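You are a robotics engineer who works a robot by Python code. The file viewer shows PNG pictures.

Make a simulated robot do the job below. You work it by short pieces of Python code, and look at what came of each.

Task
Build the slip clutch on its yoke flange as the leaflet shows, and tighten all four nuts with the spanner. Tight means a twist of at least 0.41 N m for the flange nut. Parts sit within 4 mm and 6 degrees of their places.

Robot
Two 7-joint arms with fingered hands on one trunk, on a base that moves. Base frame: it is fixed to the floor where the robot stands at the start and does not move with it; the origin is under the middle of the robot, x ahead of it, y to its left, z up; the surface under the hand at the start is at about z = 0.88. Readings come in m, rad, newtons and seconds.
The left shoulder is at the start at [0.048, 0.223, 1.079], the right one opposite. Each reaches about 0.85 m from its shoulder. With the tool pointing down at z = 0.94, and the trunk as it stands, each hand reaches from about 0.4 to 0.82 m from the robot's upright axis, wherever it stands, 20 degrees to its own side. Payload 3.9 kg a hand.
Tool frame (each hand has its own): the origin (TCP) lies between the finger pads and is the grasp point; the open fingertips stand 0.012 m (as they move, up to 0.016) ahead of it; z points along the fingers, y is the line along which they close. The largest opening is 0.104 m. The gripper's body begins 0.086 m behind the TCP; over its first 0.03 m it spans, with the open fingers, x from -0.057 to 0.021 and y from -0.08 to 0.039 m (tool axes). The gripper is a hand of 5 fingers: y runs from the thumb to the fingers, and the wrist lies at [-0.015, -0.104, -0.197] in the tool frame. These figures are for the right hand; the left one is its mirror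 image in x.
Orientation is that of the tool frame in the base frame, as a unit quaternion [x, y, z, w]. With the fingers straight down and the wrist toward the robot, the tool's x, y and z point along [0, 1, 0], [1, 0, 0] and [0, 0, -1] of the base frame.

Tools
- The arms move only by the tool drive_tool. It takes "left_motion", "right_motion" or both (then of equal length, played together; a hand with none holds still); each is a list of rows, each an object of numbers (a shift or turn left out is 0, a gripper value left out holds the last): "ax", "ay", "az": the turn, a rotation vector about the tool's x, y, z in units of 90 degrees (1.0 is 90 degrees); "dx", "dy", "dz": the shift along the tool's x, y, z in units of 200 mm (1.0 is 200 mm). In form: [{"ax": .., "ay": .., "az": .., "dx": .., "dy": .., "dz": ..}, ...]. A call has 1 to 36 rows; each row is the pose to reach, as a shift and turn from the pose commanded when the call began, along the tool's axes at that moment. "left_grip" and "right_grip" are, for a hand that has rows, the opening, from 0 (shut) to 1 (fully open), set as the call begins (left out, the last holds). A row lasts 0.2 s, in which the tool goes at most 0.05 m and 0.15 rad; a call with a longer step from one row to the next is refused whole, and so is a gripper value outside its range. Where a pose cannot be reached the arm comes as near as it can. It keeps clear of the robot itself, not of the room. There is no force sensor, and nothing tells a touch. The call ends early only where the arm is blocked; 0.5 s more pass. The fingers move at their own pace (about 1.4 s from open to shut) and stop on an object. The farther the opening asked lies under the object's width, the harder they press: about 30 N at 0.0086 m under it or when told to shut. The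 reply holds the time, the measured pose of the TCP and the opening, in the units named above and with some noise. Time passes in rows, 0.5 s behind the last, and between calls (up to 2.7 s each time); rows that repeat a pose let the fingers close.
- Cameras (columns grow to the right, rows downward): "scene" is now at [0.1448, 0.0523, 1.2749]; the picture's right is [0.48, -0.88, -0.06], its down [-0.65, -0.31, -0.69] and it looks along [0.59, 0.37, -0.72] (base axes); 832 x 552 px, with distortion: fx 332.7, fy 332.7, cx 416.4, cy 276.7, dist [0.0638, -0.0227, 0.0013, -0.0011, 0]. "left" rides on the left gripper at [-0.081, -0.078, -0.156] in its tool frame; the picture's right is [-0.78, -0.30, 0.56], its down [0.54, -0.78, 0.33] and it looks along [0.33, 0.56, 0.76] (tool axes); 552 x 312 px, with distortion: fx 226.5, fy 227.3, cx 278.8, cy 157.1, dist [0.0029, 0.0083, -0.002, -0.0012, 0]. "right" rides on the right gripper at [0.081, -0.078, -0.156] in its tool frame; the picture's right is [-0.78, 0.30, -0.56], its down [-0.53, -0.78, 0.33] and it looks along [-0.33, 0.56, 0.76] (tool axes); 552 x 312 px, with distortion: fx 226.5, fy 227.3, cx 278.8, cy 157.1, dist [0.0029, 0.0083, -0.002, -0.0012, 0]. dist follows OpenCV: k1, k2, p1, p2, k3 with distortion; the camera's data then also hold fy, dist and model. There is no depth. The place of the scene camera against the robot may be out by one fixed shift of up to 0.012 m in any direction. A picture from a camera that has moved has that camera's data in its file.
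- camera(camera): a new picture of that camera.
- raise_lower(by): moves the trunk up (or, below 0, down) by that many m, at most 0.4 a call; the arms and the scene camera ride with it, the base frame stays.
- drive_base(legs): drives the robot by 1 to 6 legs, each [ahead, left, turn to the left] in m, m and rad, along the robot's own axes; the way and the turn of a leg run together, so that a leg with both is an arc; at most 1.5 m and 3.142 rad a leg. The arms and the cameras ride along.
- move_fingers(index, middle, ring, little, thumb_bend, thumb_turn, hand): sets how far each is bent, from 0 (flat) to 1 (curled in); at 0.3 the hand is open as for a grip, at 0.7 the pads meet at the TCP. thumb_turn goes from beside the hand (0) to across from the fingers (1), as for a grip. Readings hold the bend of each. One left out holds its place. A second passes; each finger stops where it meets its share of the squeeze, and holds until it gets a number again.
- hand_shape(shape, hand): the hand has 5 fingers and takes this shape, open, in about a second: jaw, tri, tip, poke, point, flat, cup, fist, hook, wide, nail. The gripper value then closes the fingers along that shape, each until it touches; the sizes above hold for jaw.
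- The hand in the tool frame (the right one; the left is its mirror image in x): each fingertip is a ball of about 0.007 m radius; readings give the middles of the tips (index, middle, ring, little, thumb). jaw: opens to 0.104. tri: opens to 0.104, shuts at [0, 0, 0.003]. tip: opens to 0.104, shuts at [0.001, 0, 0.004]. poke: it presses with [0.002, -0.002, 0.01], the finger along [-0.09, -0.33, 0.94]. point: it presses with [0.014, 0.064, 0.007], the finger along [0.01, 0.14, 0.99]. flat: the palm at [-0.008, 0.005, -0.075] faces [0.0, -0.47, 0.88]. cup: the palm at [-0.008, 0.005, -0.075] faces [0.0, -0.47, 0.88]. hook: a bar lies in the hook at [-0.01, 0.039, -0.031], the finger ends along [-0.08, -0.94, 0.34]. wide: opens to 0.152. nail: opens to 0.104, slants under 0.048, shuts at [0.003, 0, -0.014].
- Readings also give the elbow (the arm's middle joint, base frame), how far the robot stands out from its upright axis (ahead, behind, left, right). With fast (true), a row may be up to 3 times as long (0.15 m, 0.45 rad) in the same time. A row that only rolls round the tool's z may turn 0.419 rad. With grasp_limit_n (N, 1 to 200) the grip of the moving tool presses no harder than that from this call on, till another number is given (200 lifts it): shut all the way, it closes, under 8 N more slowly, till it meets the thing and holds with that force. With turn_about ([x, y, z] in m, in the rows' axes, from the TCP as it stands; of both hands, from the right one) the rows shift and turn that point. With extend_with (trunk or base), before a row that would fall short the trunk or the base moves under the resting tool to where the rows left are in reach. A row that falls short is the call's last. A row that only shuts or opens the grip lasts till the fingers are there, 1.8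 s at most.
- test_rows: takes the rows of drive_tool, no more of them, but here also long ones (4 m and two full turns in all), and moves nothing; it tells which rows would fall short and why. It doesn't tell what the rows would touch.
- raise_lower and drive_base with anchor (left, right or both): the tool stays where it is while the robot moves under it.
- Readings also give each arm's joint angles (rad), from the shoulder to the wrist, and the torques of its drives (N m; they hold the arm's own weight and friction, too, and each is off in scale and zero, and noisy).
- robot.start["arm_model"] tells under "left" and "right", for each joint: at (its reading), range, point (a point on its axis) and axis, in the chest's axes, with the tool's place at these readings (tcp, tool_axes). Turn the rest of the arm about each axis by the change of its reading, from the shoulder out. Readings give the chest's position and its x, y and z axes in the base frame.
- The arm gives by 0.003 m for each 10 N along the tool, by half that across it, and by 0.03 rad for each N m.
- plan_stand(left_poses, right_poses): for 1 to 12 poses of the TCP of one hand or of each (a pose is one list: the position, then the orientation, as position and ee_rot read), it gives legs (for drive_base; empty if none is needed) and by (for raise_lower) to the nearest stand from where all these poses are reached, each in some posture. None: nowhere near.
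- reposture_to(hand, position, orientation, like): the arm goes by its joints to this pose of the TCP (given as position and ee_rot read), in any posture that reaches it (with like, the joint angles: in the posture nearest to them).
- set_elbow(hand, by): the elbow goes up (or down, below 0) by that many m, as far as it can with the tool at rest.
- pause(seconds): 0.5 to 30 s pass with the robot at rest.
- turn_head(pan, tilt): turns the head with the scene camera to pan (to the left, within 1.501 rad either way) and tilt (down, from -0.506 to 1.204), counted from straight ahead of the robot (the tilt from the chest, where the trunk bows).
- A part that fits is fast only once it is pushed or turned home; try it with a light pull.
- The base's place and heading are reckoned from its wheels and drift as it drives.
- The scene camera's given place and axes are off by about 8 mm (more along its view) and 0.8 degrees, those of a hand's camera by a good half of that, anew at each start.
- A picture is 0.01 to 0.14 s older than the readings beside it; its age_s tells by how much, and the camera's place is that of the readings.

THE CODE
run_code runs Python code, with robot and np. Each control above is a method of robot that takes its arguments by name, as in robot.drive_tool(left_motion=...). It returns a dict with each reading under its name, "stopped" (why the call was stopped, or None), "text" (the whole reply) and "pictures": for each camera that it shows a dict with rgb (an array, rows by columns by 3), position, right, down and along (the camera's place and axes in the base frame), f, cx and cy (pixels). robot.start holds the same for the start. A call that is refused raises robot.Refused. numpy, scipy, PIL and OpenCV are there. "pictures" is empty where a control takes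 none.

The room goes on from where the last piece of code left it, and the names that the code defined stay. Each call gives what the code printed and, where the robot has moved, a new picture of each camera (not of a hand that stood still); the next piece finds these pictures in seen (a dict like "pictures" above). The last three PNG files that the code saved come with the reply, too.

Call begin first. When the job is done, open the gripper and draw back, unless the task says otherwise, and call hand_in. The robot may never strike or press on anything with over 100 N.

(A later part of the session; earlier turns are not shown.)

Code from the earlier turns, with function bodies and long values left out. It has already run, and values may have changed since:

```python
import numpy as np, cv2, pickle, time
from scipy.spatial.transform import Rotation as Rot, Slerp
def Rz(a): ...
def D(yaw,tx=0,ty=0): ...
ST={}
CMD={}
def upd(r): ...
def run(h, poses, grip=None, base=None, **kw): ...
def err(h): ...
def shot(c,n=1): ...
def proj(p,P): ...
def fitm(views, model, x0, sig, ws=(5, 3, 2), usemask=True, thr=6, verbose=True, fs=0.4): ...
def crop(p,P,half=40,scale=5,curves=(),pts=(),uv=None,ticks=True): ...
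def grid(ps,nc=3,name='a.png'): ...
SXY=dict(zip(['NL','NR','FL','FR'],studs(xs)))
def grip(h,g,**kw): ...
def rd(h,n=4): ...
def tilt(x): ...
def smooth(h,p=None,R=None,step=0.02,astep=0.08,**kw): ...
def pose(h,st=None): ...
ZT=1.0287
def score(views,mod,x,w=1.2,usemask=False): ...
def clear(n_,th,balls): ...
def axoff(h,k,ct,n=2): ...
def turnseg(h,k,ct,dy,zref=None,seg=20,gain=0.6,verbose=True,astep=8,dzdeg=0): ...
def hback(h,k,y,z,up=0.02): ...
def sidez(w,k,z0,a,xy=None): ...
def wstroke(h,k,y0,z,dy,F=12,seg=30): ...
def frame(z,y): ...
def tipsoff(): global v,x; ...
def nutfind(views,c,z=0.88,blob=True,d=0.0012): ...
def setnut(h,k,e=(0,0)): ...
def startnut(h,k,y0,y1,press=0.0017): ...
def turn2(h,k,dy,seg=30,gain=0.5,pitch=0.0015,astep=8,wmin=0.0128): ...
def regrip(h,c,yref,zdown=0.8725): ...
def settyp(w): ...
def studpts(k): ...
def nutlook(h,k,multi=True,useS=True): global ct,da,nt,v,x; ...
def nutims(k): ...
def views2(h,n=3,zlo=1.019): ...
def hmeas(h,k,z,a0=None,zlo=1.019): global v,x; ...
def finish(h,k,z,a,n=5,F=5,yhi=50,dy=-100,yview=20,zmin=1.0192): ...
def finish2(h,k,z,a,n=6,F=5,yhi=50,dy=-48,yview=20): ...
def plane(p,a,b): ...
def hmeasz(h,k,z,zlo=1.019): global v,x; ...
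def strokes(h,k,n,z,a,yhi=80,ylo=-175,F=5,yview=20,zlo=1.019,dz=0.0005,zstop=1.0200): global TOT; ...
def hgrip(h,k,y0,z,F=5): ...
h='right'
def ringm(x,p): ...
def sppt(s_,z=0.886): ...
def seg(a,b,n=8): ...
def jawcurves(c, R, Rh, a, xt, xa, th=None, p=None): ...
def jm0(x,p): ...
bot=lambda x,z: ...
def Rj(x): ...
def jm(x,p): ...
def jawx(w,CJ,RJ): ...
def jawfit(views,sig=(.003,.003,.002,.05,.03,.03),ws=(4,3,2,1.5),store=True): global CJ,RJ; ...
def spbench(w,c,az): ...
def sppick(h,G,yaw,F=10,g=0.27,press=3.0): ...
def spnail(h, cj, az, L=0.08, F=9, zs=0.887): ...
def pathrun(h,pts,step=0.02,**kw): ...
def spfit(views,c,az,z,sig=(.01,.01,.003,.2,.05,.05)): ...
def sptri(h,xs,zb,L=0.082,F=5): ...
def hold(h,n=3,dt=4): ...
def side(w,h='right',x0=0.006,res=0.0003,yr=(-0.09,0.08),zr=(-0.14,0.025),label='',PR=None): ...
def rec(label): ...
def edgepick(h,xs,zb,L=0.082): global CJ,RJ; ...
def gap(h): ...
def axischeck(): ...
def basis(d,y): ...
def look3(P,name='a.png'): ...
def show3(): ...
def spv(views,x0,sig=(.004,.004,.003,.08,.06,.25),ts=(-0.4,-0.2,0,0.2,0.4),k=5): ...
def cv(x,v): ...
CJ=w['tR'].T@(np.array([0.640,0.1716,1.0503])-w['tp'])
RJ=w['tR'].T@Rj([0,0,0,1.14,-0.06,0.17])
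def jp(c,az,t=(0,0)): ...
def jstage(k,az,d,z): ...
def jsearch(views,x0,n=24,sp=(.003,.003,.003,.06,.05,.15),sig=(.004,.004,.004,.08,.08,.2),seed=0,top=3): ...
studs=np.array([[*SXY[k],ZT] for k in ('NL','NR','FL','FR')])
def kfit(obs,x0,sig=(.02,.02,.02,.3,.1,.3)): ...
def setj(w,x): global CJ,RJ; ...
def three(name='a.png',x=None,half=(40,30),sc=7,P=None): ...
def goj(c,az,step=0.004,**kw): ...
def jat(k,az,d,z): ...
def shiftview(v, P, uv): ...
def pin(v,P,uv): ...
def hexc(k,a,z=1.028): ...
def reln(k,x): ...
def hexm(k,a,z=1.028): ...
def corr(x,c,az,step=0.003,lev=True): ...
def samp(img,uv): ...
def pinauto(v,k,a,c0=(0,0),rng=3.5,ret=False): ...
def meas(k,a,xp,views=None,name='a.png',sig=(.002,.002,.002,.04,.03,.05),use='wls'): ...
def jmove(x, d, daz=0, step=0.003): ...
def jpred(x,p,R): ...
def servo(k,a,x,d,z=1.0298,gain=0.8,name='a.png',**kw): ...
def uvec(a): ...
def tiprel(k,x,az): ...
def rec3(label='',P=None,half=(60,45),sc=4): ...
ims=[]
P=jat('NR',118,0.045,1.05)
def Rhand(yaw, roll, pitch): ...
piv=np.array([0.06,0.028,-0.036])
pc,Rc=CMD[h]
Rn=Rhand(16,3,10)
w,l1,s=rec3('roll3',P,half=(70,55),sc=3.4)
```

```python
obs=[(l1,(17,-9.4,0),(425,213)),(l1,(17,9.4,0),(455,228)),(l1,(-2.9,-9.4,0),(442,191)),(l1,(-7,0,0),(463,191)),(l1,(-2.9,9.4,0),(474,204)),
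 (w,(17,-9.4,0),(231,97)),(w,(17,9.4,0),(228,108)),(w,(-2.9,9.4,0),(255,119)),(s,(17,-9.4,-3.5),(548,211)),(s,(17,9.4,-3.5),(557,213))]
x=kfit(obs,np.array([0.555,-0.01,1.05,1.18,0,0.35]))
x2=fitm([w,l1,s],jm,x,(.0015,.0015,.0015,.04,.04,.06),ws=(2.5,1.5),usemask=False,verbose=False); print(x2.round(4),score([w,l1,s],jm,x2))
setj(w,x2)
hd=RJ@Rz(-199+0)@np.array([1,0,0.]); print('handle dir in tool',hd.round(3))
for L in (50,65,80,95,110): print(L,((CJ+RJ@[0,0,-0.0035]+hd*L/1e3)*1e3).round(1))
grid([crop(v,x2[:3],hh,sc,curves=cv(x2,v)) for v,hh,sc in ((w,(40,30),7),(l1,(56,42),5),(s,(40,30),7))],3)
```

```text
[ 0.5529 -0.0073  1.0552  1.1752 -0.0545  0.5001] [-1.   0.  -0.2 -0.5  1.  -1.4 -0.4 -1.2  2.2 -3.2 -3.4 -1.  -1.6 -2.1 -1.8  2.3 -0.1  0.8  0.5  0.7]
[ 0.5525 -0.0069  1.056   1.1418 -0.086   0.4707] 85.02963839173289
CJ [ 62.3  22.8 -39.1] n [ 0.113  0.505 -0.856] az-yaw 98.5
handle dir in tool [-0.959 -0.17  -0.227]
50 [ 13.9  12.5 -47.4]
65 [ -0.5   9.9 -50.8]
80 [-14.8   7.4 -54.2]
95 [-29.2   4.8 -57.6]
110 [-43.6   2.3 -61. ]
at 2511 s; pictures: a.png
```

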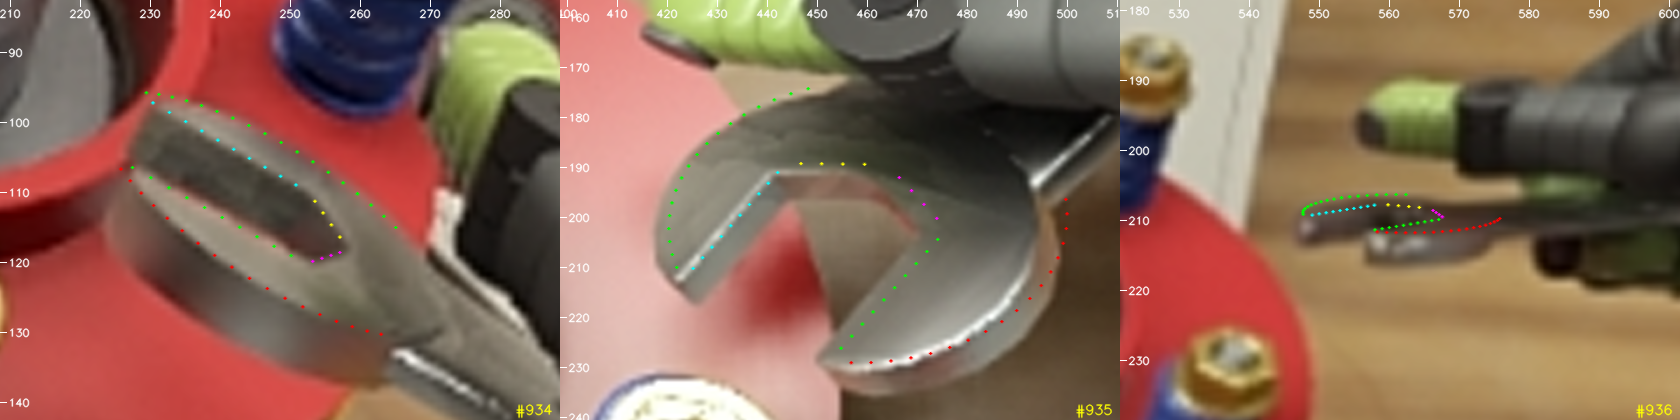

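```python
ims=[]
def rollto(yaw,roll,pitch,piv=np.array([0.06,0.028,-0.036]),dz=0,**kw):
    pc,Rc=CMD[h]; Rn=Rhand(yaw,roll,pitch); smooth(h,pc+Rc@piv-Rn@piv+[0,0,dz],Rn,step=0.01,astep=0.04,**kw); return err(h)
grip(h,0.3,hold=3,grasp_limit_n=30)
print(rollto(16,-18,12,dz=0.01)); rec3('roll-18',P,half=(70,55),sc=3.4); print(ST['right_joint angles'])
upd(robot.pause(seconds=5)); rec3('wait',P,half=(70,55),sc=3.4)
upd(robot.pause(seconds=8)); w,l1,s=rec3('wait',P,half=(70,55),sc=3.4)
show3()
```

```text
(array([1.6342, 1.281 , 0.1179]), array([ 0.2243,  0.1704, -0.043 ]))
roll-18 [[8, 6, -41], [-10, 6, -37], [-26, 4, -42], [-44, 2, -50], [43, 52, -43]] [0.87, 0.85, 0.85, 0.85, 0.8, 0.13]
[1.522, 0.927, -1.33, 1.552, 1.607, -1.372, 0.363]
wait [[8, 6, -41], [-10, 6, -37], [-26, 4, -42], [-44, 2, -50], [44, 51, -43]] [0.87, 0.85, 0.85, 0.85, 0.8, 0.13]
wait [[8, 6, -41], [-10, 6, -37], [-26, 4, -42], [-44, 2, -50], [44, 51, -43]] [0.87, 0.85, 0.85, 0.85, 0.8, 0.13]
at 2529 s; pictures: scene, right, a.png
```

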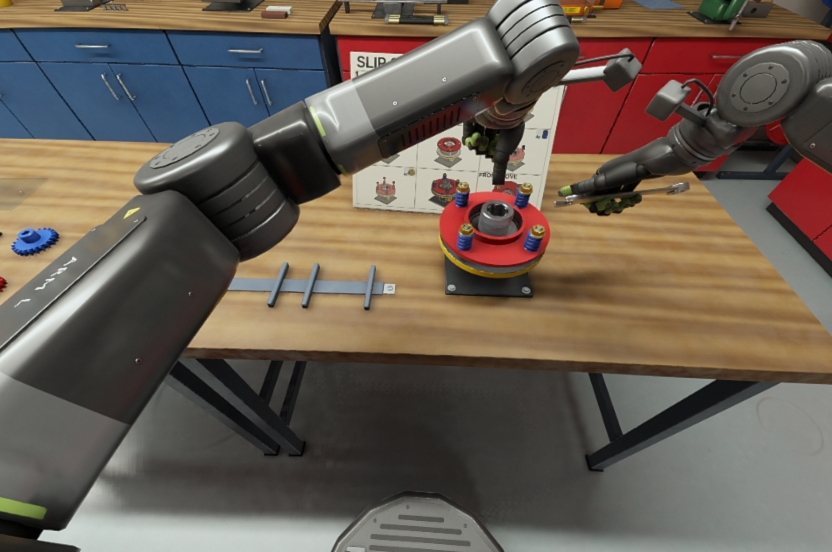

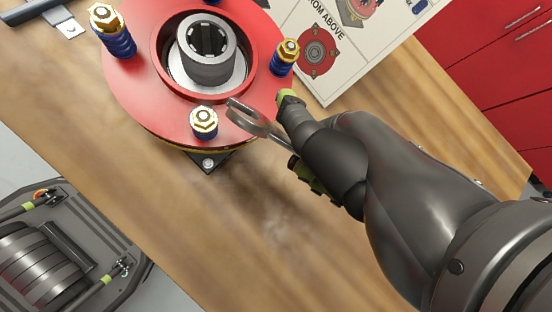

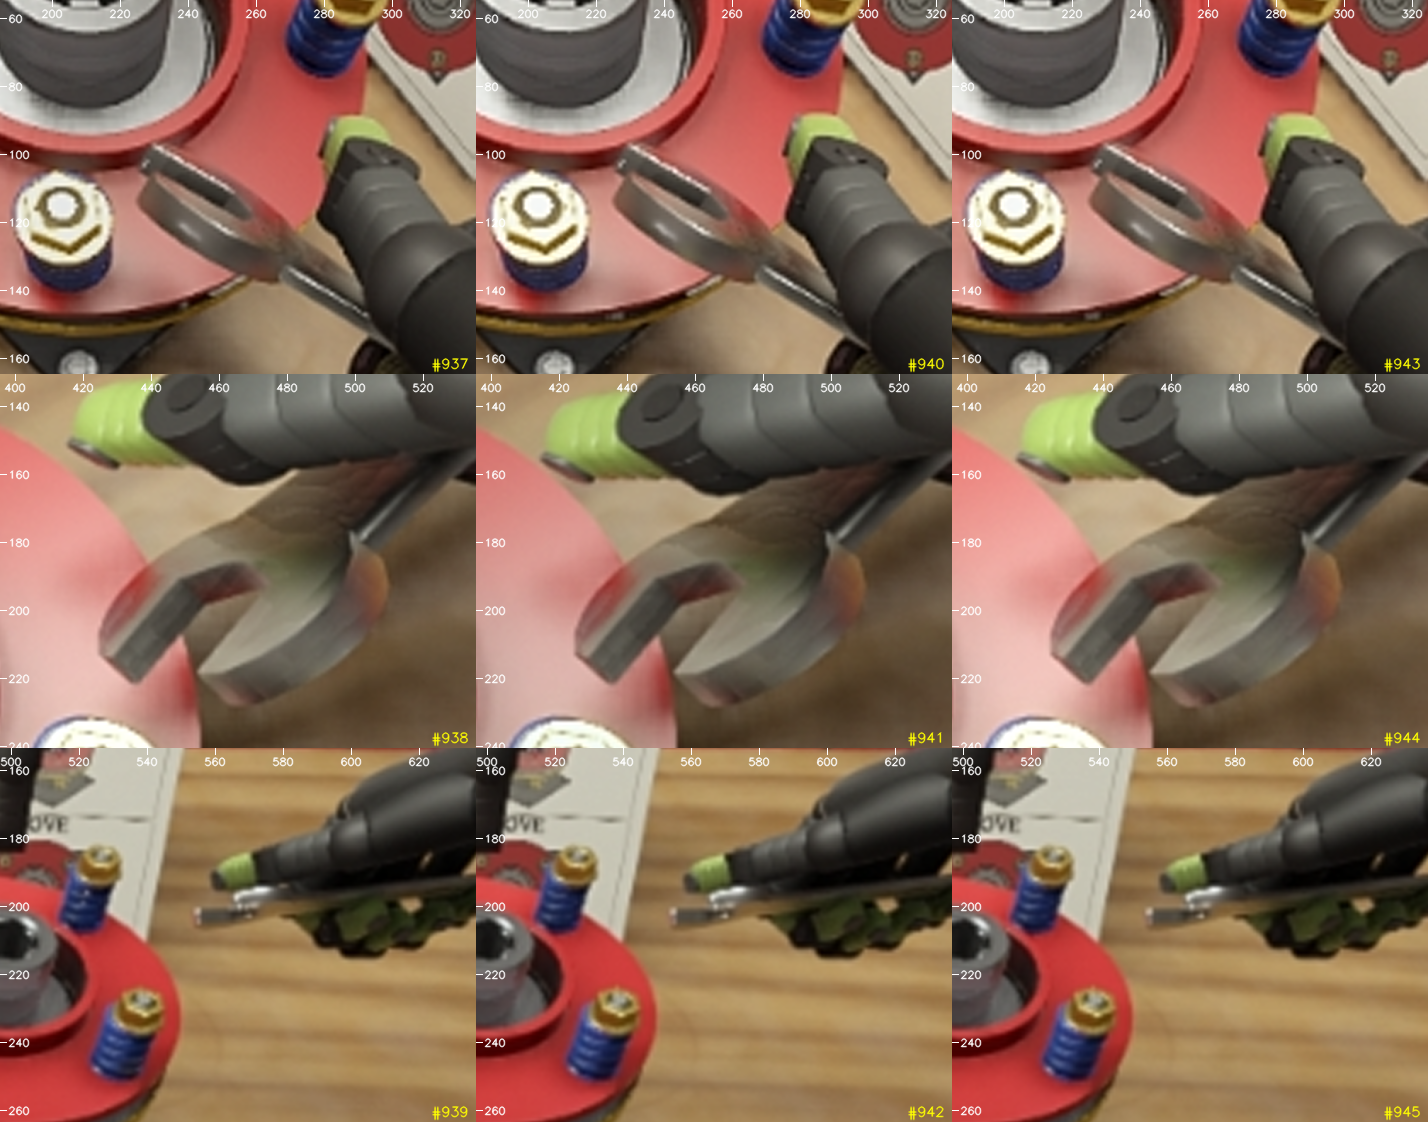

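```python
print(rollto(16,4,12))
grip(h,0.5,hold=4,grasp_limit_n=30)
print(rollto(17,20,12,dz=-0.012)); print((rd(h,2)[0]*1e3).round(0).tolist())
w=shot(h,2); l1=shot('left',2); s=shot('scene',2)
x0=jawx(w,CJ+[0,0.003,0.003],RJ); x0[5]-=0.12; print(x0.round(4))
def grid3(vs,x,k=None,a=None,c=None,name='a.png'):
    c=x[:3] if c is None else c
    ex=[hexc(k,a)] if k else []
    Z=(((40,30),7),((70,52),4),((40,30),7))
    grid([crop(v,c,hh,sc,curves=cv(x,v)+ex) for v,(hh,sc) in zip(vs,Z)]+[crop(v,c,hh,sc) for v,(hh,sc) in zip(vs,Z)],3,name)
grid3((w,l1,s),x0,'NR',28,c=(x0[:3]+studs[1])/2)
```

```text
(array([-0.0419,  0.0591,  0.5295]), array([ 0.0387,  0.1836, -0.1082]))
(array([0.2118, 1.3035, 1.7485]), array([ 0.148 , -0.0395,  0.4613]))
[[7.0, 10.0, -33.0], [-10.0, 12.0, -28.0], [-27.0, 8.0, -35.0], [-45.0, 3.0, -45.0], [50.0, 48.0, -42.0]]
[ 0.5547 -0.0049  1.0528  1.1301  0.0365  0.0808]
at 2536 s; pictures: scene, right, a.png
```

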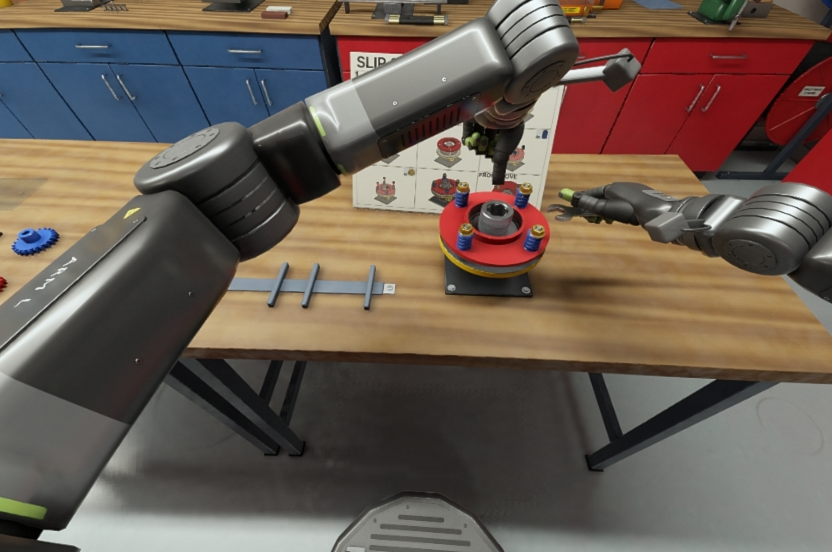

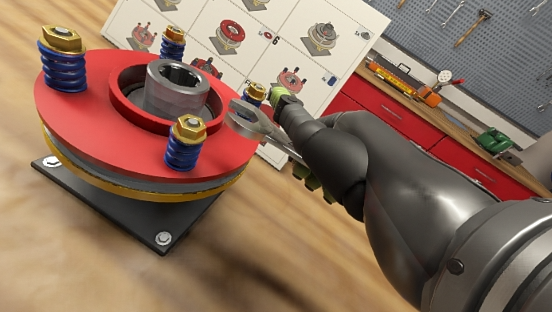

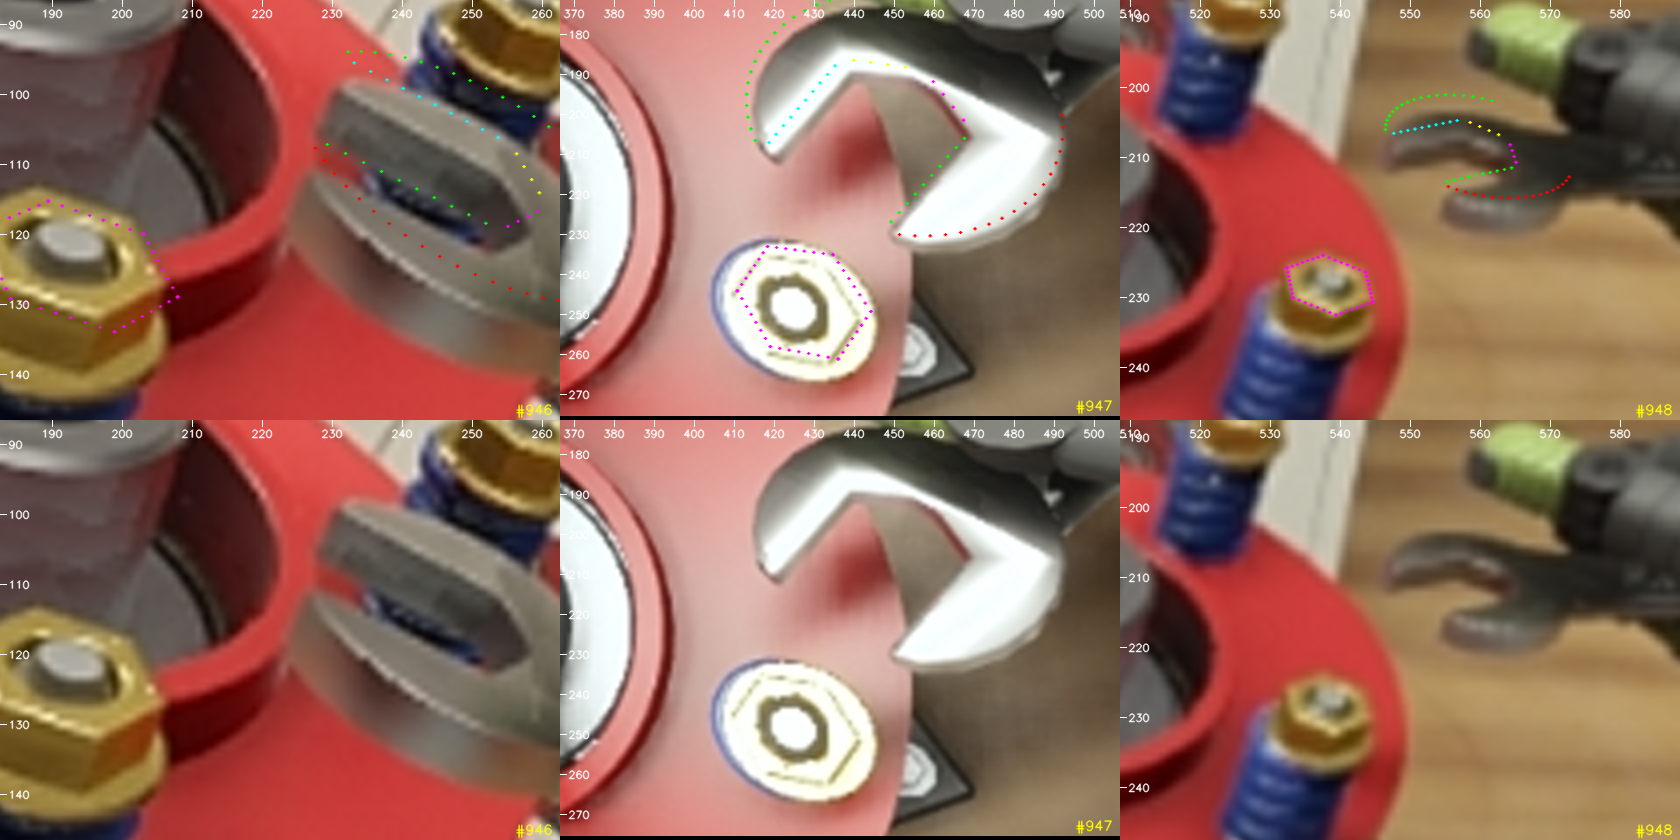

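```python
def pinring(v,k,c0=(0,0),rng=4):
    t=np.linspace(0,2*np.pi,24,endpoint=False); img=v['rgb'].astype(float)
    ring=lambda r,z: proj(v,np.c_[SXY[k][0]+r*np.cos(t),SXY[k][1]+r*np.sin(t),np.full(24,z)])
    g=np.arange(-rng,rng+.01,.25); S=np.array([(a_+c0[0],b_+c0[1]) for a_ in g for b_ in g])
    B=lambda r,z: samp(img,ring(r,z)[None]+S[:,None]).mean((1,2))
    sc=B(0.0026,ZT)+B(0.0064,1.028)-2*B(0.0045,1.028); d=S[sc.argmax()]
    v=dict(v); v['cx']+=d[0]; v['cy']+=d[1]; v['pin']=d; return v
PIN={'w':(0,0),'l':(0,0),'s':(0,0)}
def meas(k,a,xp,views=None,name='a.png',sig=(.002,.002,.002,.04,.03,.05),use='wls',ws=(3,2,1.5)):
    vs=views or (shot(h,2),shot('left',2),shot('scene',2))
    vs=[pinauto(vs[0],k,a,PIN['w'],3.5),pinring(vs[1],k,PIN['l']),pinauto(vs[2],k,a,PIN['s'],2)]; print('pins',[v['pin'].tolist() for v in vs])
    u=[v for v,n in zip(vs,'wls') if n in use]
    x=fitm(u,jm,np.array(xp),sig,ws=ws,usemask=False,verbose=False); print(x.round(4),'sc %.0f'%score(u,jm,x)); reln(k,x)
    grid3(vs,x,k,a,c=(x[:3]+np.r_[SXY[k],1.028])/2,name=name)
    return x,vs
x1=x0.copy(); x1[:3]+=[-0.001,-0.002,-0.004]; x1[5]=0.03; x1[4]=0
x,vs=meas('NR',28,x1,(w,l1,s)); setj(w,x)
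```

```text
pins [[-2.0, -1.75], [-2.25, 2.0], [-0.25, 0.0]]
[ 0.5544 -0.0067  1.0492  1.1424  0.0433  0.1123] sc 100
nut top in jaw frame (mm) [ 32.5   2.4 -24.3] az 114.2 tilt [2.5 6.4]
CJ [ 59.9  23.8 -33.4] n [ 0.135  0.427 -0.894] az-yaw 101.2
at 2536 s; pictures: a.png
```

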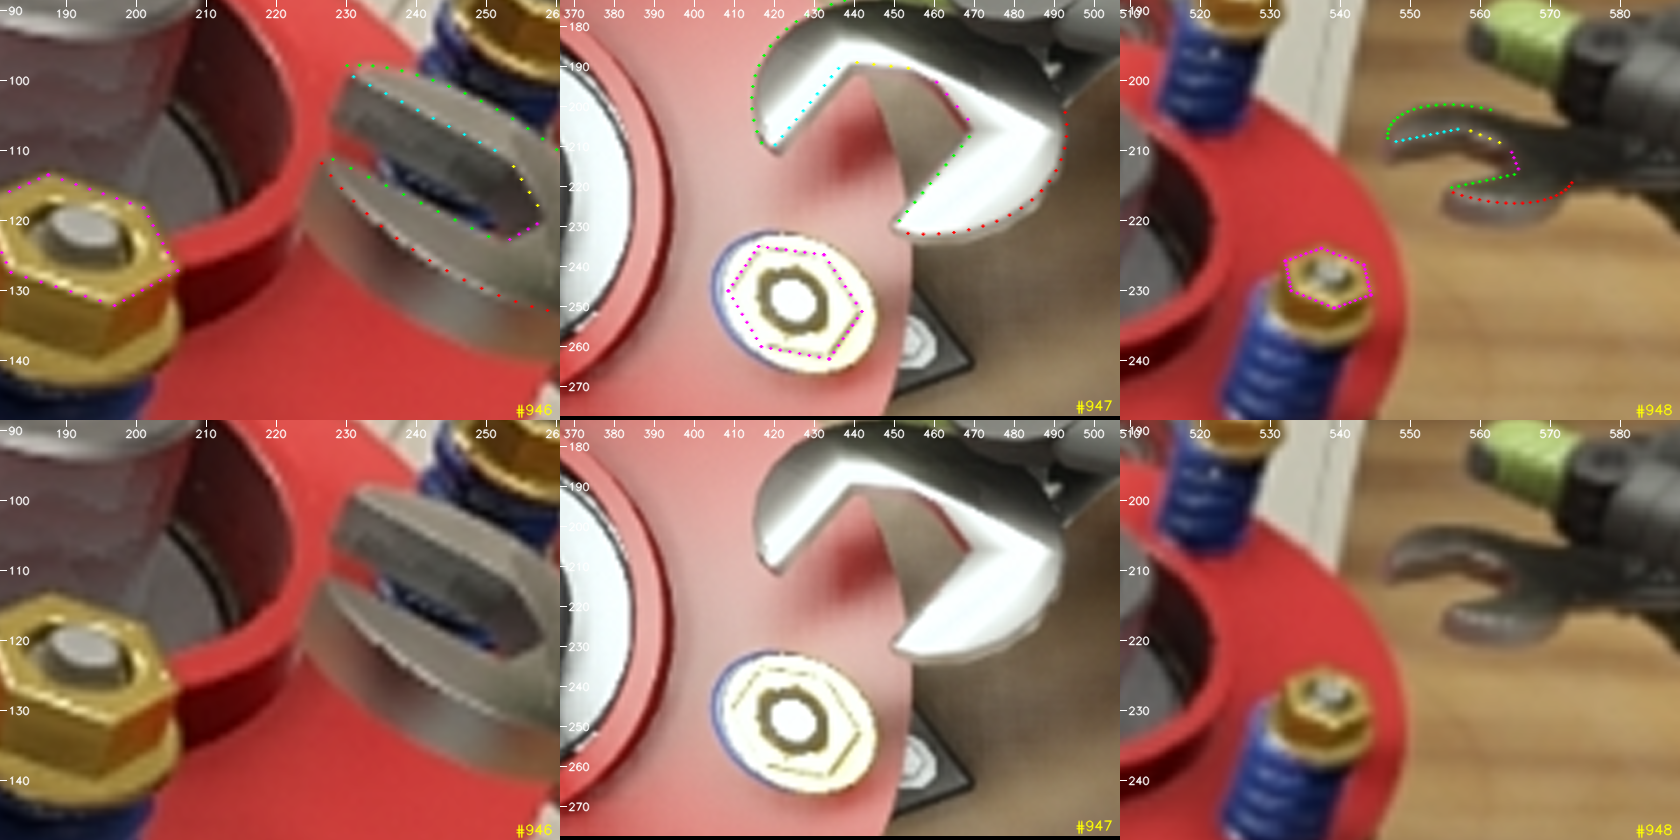

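```python
def corr(x,c,az,step=0.004,t=None):
    p,R=pose(h); Rx=Rj(x)
    dR=(tilt(t)@Rz(az)@Rx.T) if t is not None else Rz(az-x[3]*100)
    pn=np.array(c)+dR@(p-x[:3]); Rn=dR@R
    smooth(h,pn,Rn,step=step,astep=0.03)
    return jpred(x,p,R)
xp=corr(x,jat('NR',118,0.003,1.047),118,t=(0.01,0.06))
p,R=pose(h); pc,Rc=CMD[h]; smooth(h,pc+[0,0,-0.008],Rc,step=0.003); xp=jpred(xp,p,R); print(xp.round(4),err(h))
x,vs=meas('NR',28,xp)
```

```text
[0.5389 0.0199 1.0414 1.1784 0.017  0.0634] (array([ 0.9379, -0.0051,  2.0323]), array([ 0.4006,  0.2018, -0.052 ]))
pins [[0.0, -0.25], [-2.25, 2.0], [-0.25, 0.0]]
[ 0.5381  0.0207  1.0406  1.1527 -0.0136  0.0275] sc 115
nut top in jaw frame (mm) [  2.8   0.3 -12.7] az 115.3 tilt [-0.8  1.6]
at 2541 s; pictures: scene, right, a.png
```

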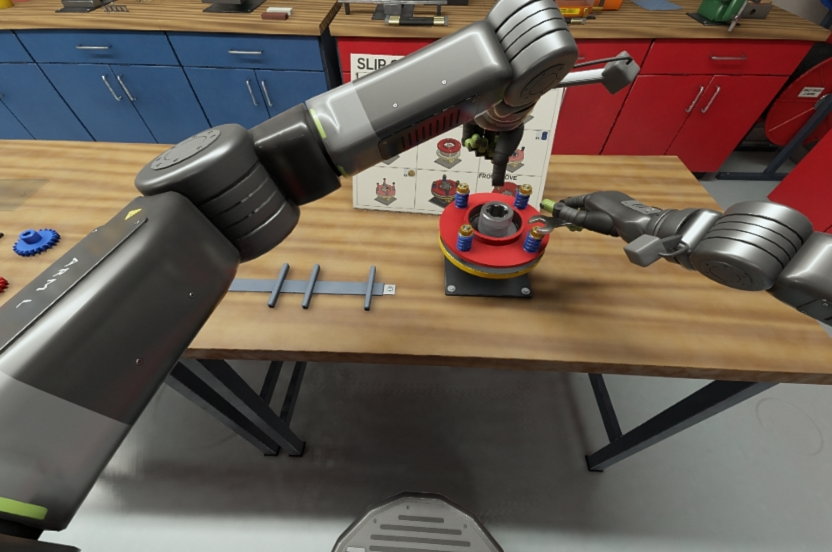

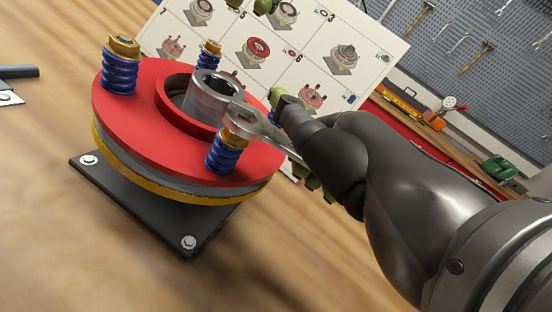

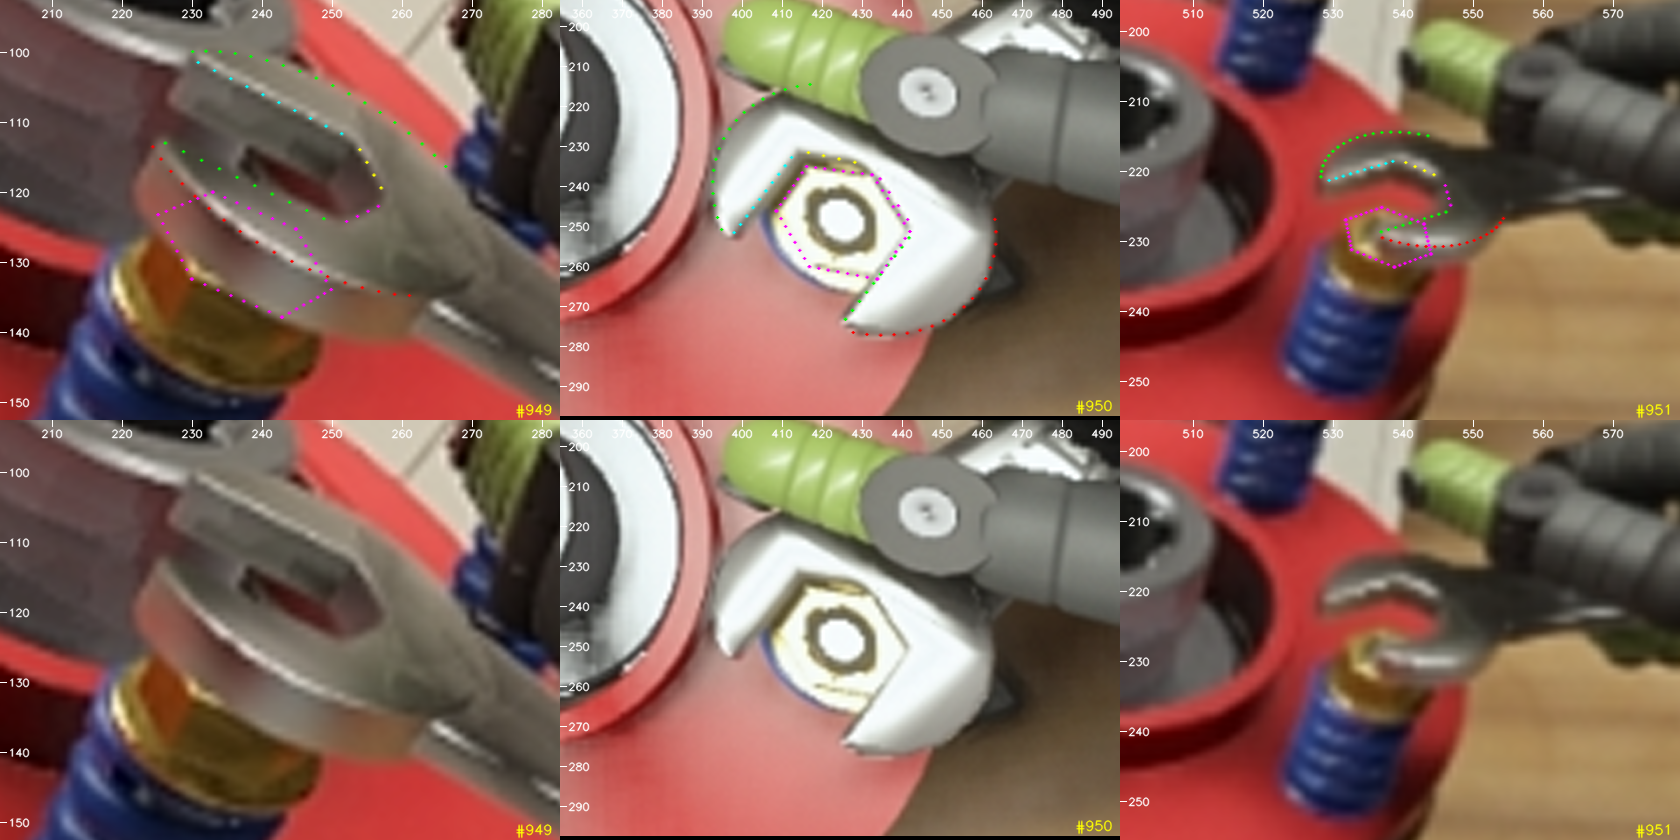

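```python
def top(vs,k,half=(34,30),sc=9):
    P=np.r_[SXY[k],1.028]; return [crop(vs[0],P,(38,30),9),crop(vs[1],P,half,sc)]
ims=top(vs,'NR')
xp=jmove(x,-0.002*uvec(118)+0.0004*uvec(208)+[0,0,-0.0035],step=0.002); print(err(h))
x,vs=meas('NR',28,xp,name='b.png'); ims+=top(vs,'NR')
grid(ims,2)
```

```text
(array([0.5961, 1.3566, 1.2323]), array([ 0.4006,  0.2018, -0.052 ]))
pins [[0.0, -3.5], [-2.0, 2.0], [-0.25, 0.0]]
[0.537  0.0181 1.0348 1.1905 0.0951 0.0877] sc 91
nut top in jaw frame (mm) [ 3.6 -1.9 -7.3] az 119.1 tilt [5.5 5. ]
at 2542 s; pictures: scene, right, b.png, a.png
```

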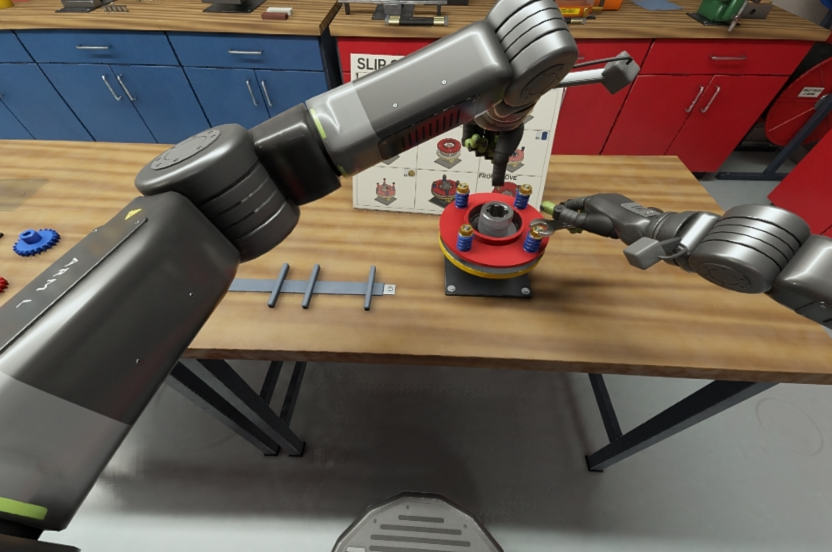

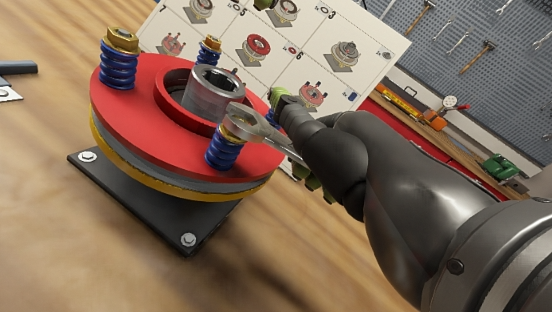

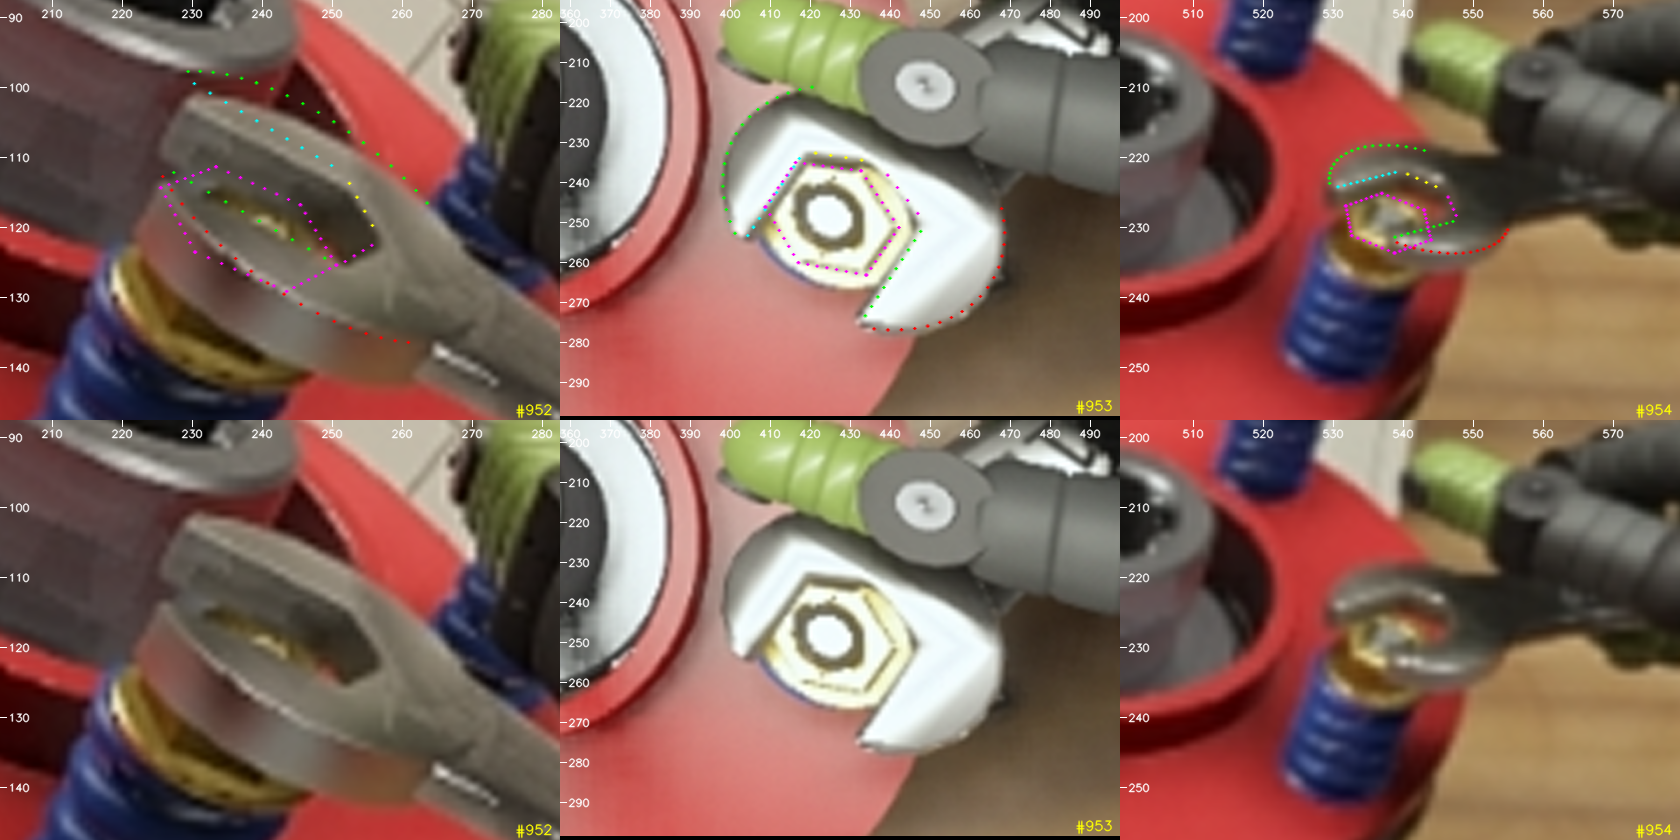

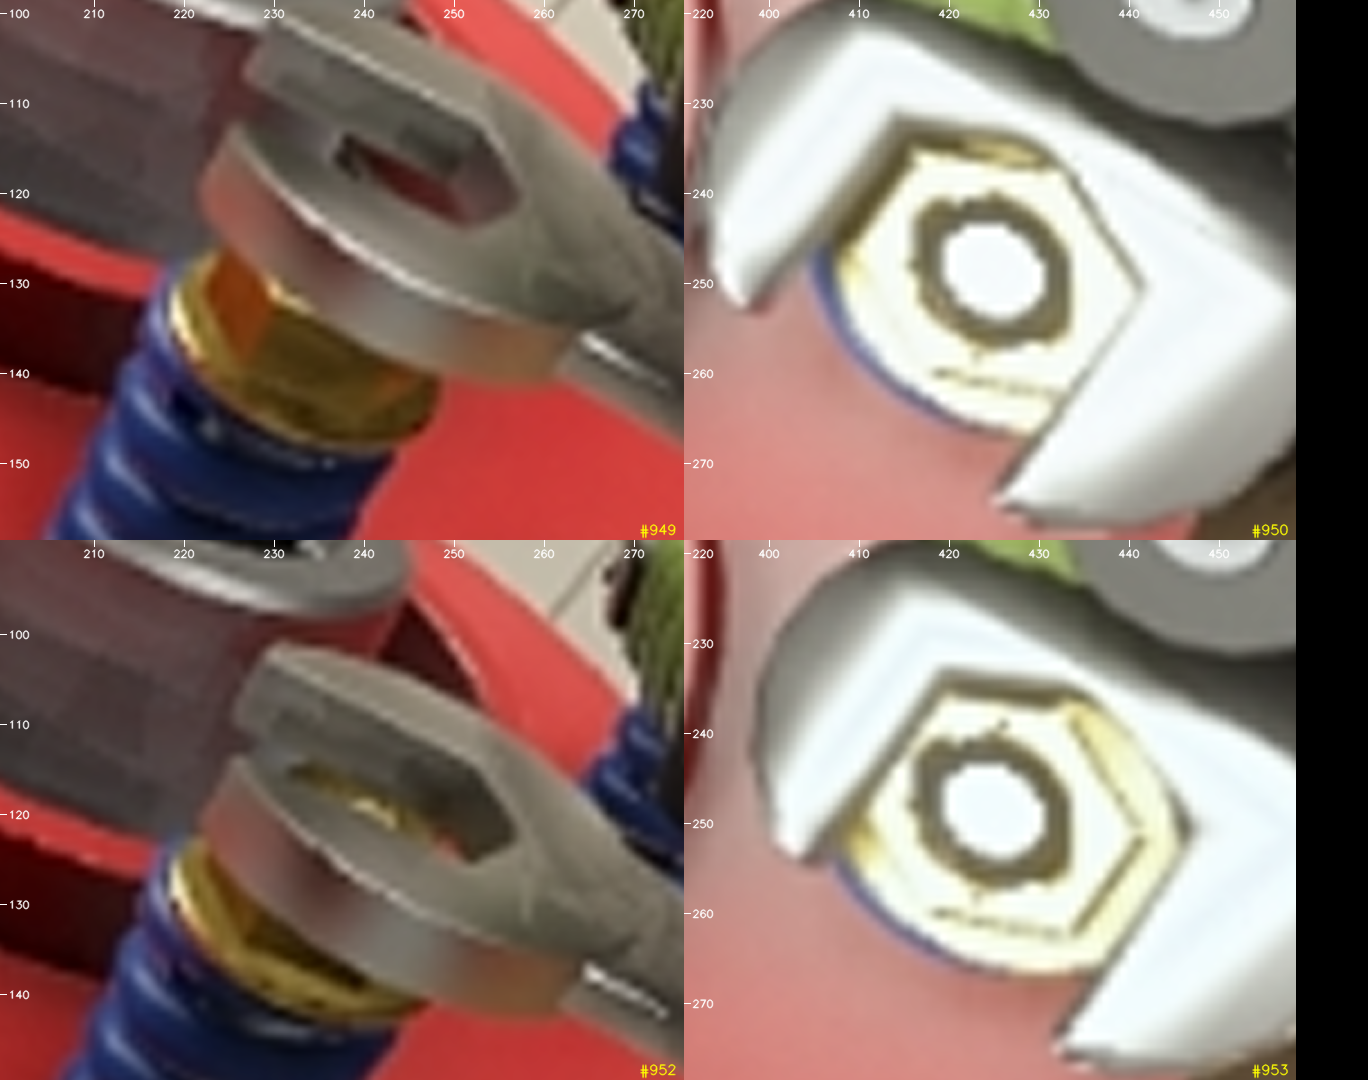

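```python
def steps(ds,hold=0):
    pc,Rc=CMD[h]; pts=[]; q=pc.copy()
    for d in ds:
        n=max(1,int(np.ceil(np.linalg.norm(d)/0.0015)))
        for i in range(n): q=q+np.array(d)/n; pts.append((q.copy(),Rc))
    return run(h,pts+[pts[-1]]*hold)
def top2(k): 
    vs=(shot(h,1),shot('left',1)); print('err',err(h)[0].round(1),'T',ST['right_joint torques']); return top(vs,k,(34,26),7)[1:]+[crop(vs[0],np.r_[SXY[k],1.028],(34,26),7)]
Z=np.array([0,0,1.])
ims=[]
steps([0.004*Z,0.0032*uvec(28),-0.003*Z]); ims+=top2('NR')
steps([-0.003*Z]); ims+=top2('NR')
grid(ims,2)
```

```text
err [1.  1.7 0.4] T [12.15, 3.05, 7.37, 0.84, -0.58, 1.18, -0.07]
err [1.9 0.3 0.2] T [11.97, 3.06, 7.25, 0.95, -0.56, 1.24, -0.1]
at 2545 s; pictures: scene, a.png
```

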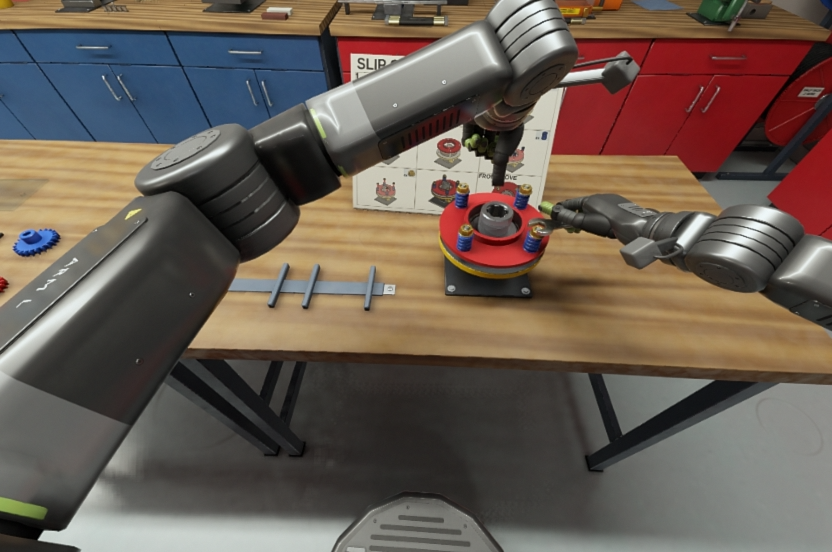

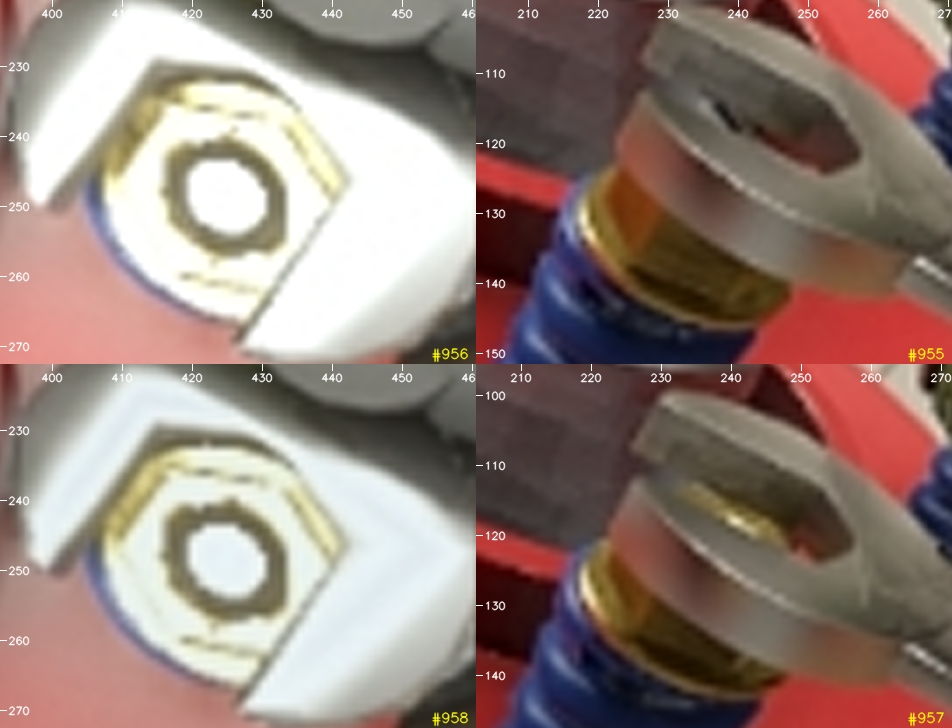

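```python
ims=[]
steps([-0.002*Z,0.0015*uvec(208)]); ims+=top2('NR')
steps([0.0013*uvec(208)-0.001*Z]); ims+=top2('NR')
steps([-0.003*Z]); ims+=top2('NR')
grid(ims,2)
```

```text
err [-0.2  0.5  2. ] T [12.79, 3.01, 7.29, 0.87, -0.4, 1.04, -0.16]
err [0.8 0.6 0.8] T [11.77, 4.08, 7.27, 1.42, -0.55, 1.15, -0.1]
err [-0.5  2.   0.6] T [11.85, 4.25, 7.41, 1.54, -0.56, 1.17, -0.12]
at 2548 s; pictures: scene, right, a.png
```

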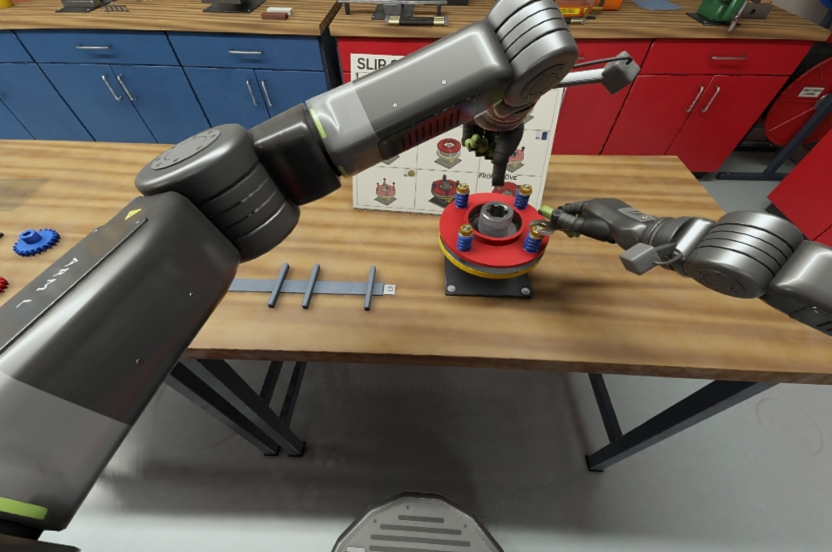

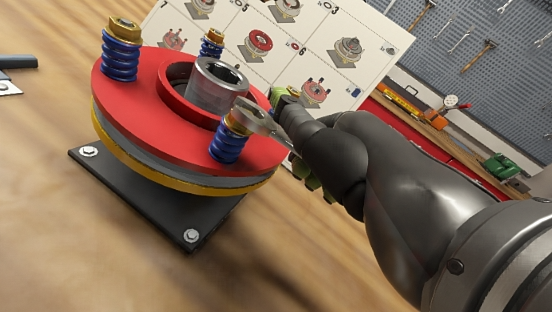

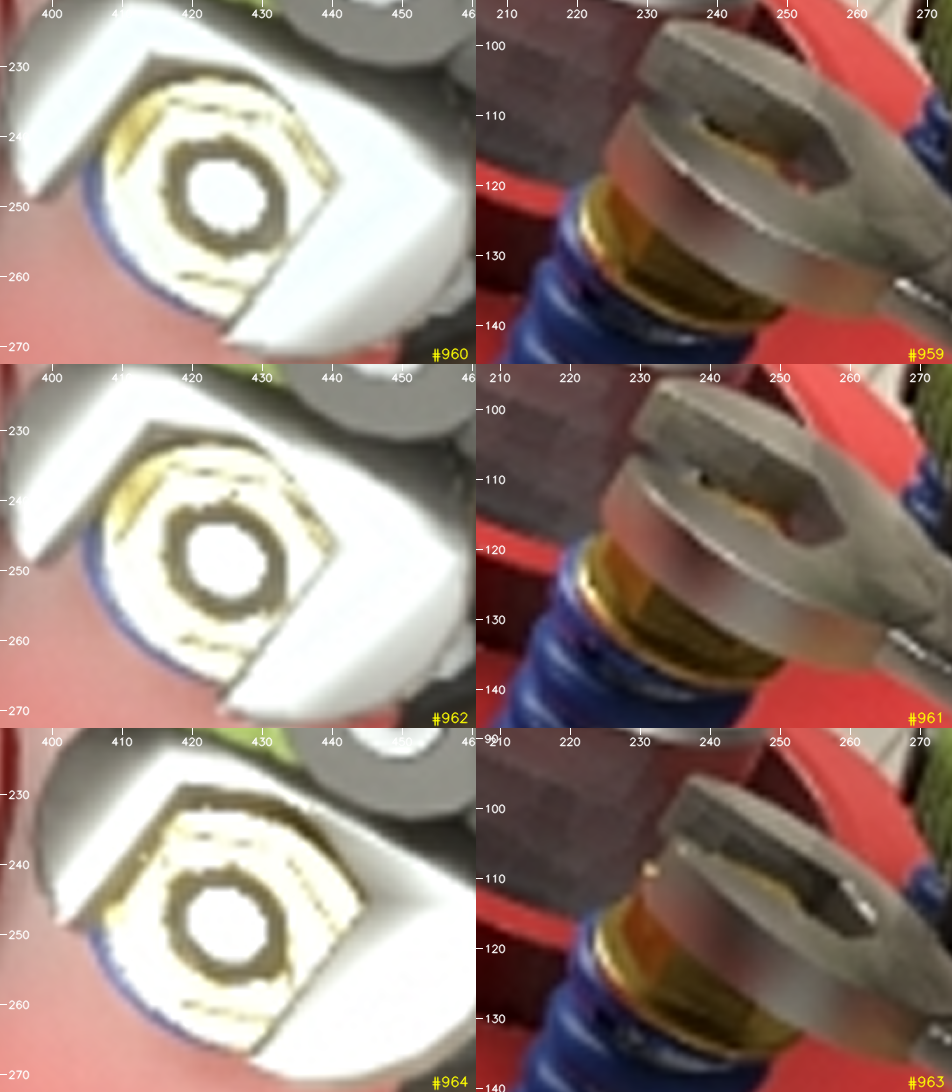

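```python
ims=[]
steps([0.002*uvec(208)+0.001*uvec(118)+0.001*Z]); ims+=top2('NR')
steps([0.002*uvec(208)+0.001*uvec(118)]); ims+=top2('NR')
grid(ims,2)
```

```text
err [0.8 0.8 0.9] T [11.71, 3.94, 7.07, 1.54, -0.35, 1.13, -0.17]
err [1.1 0.4 1.5] T [11.66, 3.72, 7.08, 1.8, -0.35, 1.04, -0.13]
at 2549 s; pictures: scene, a.png
```

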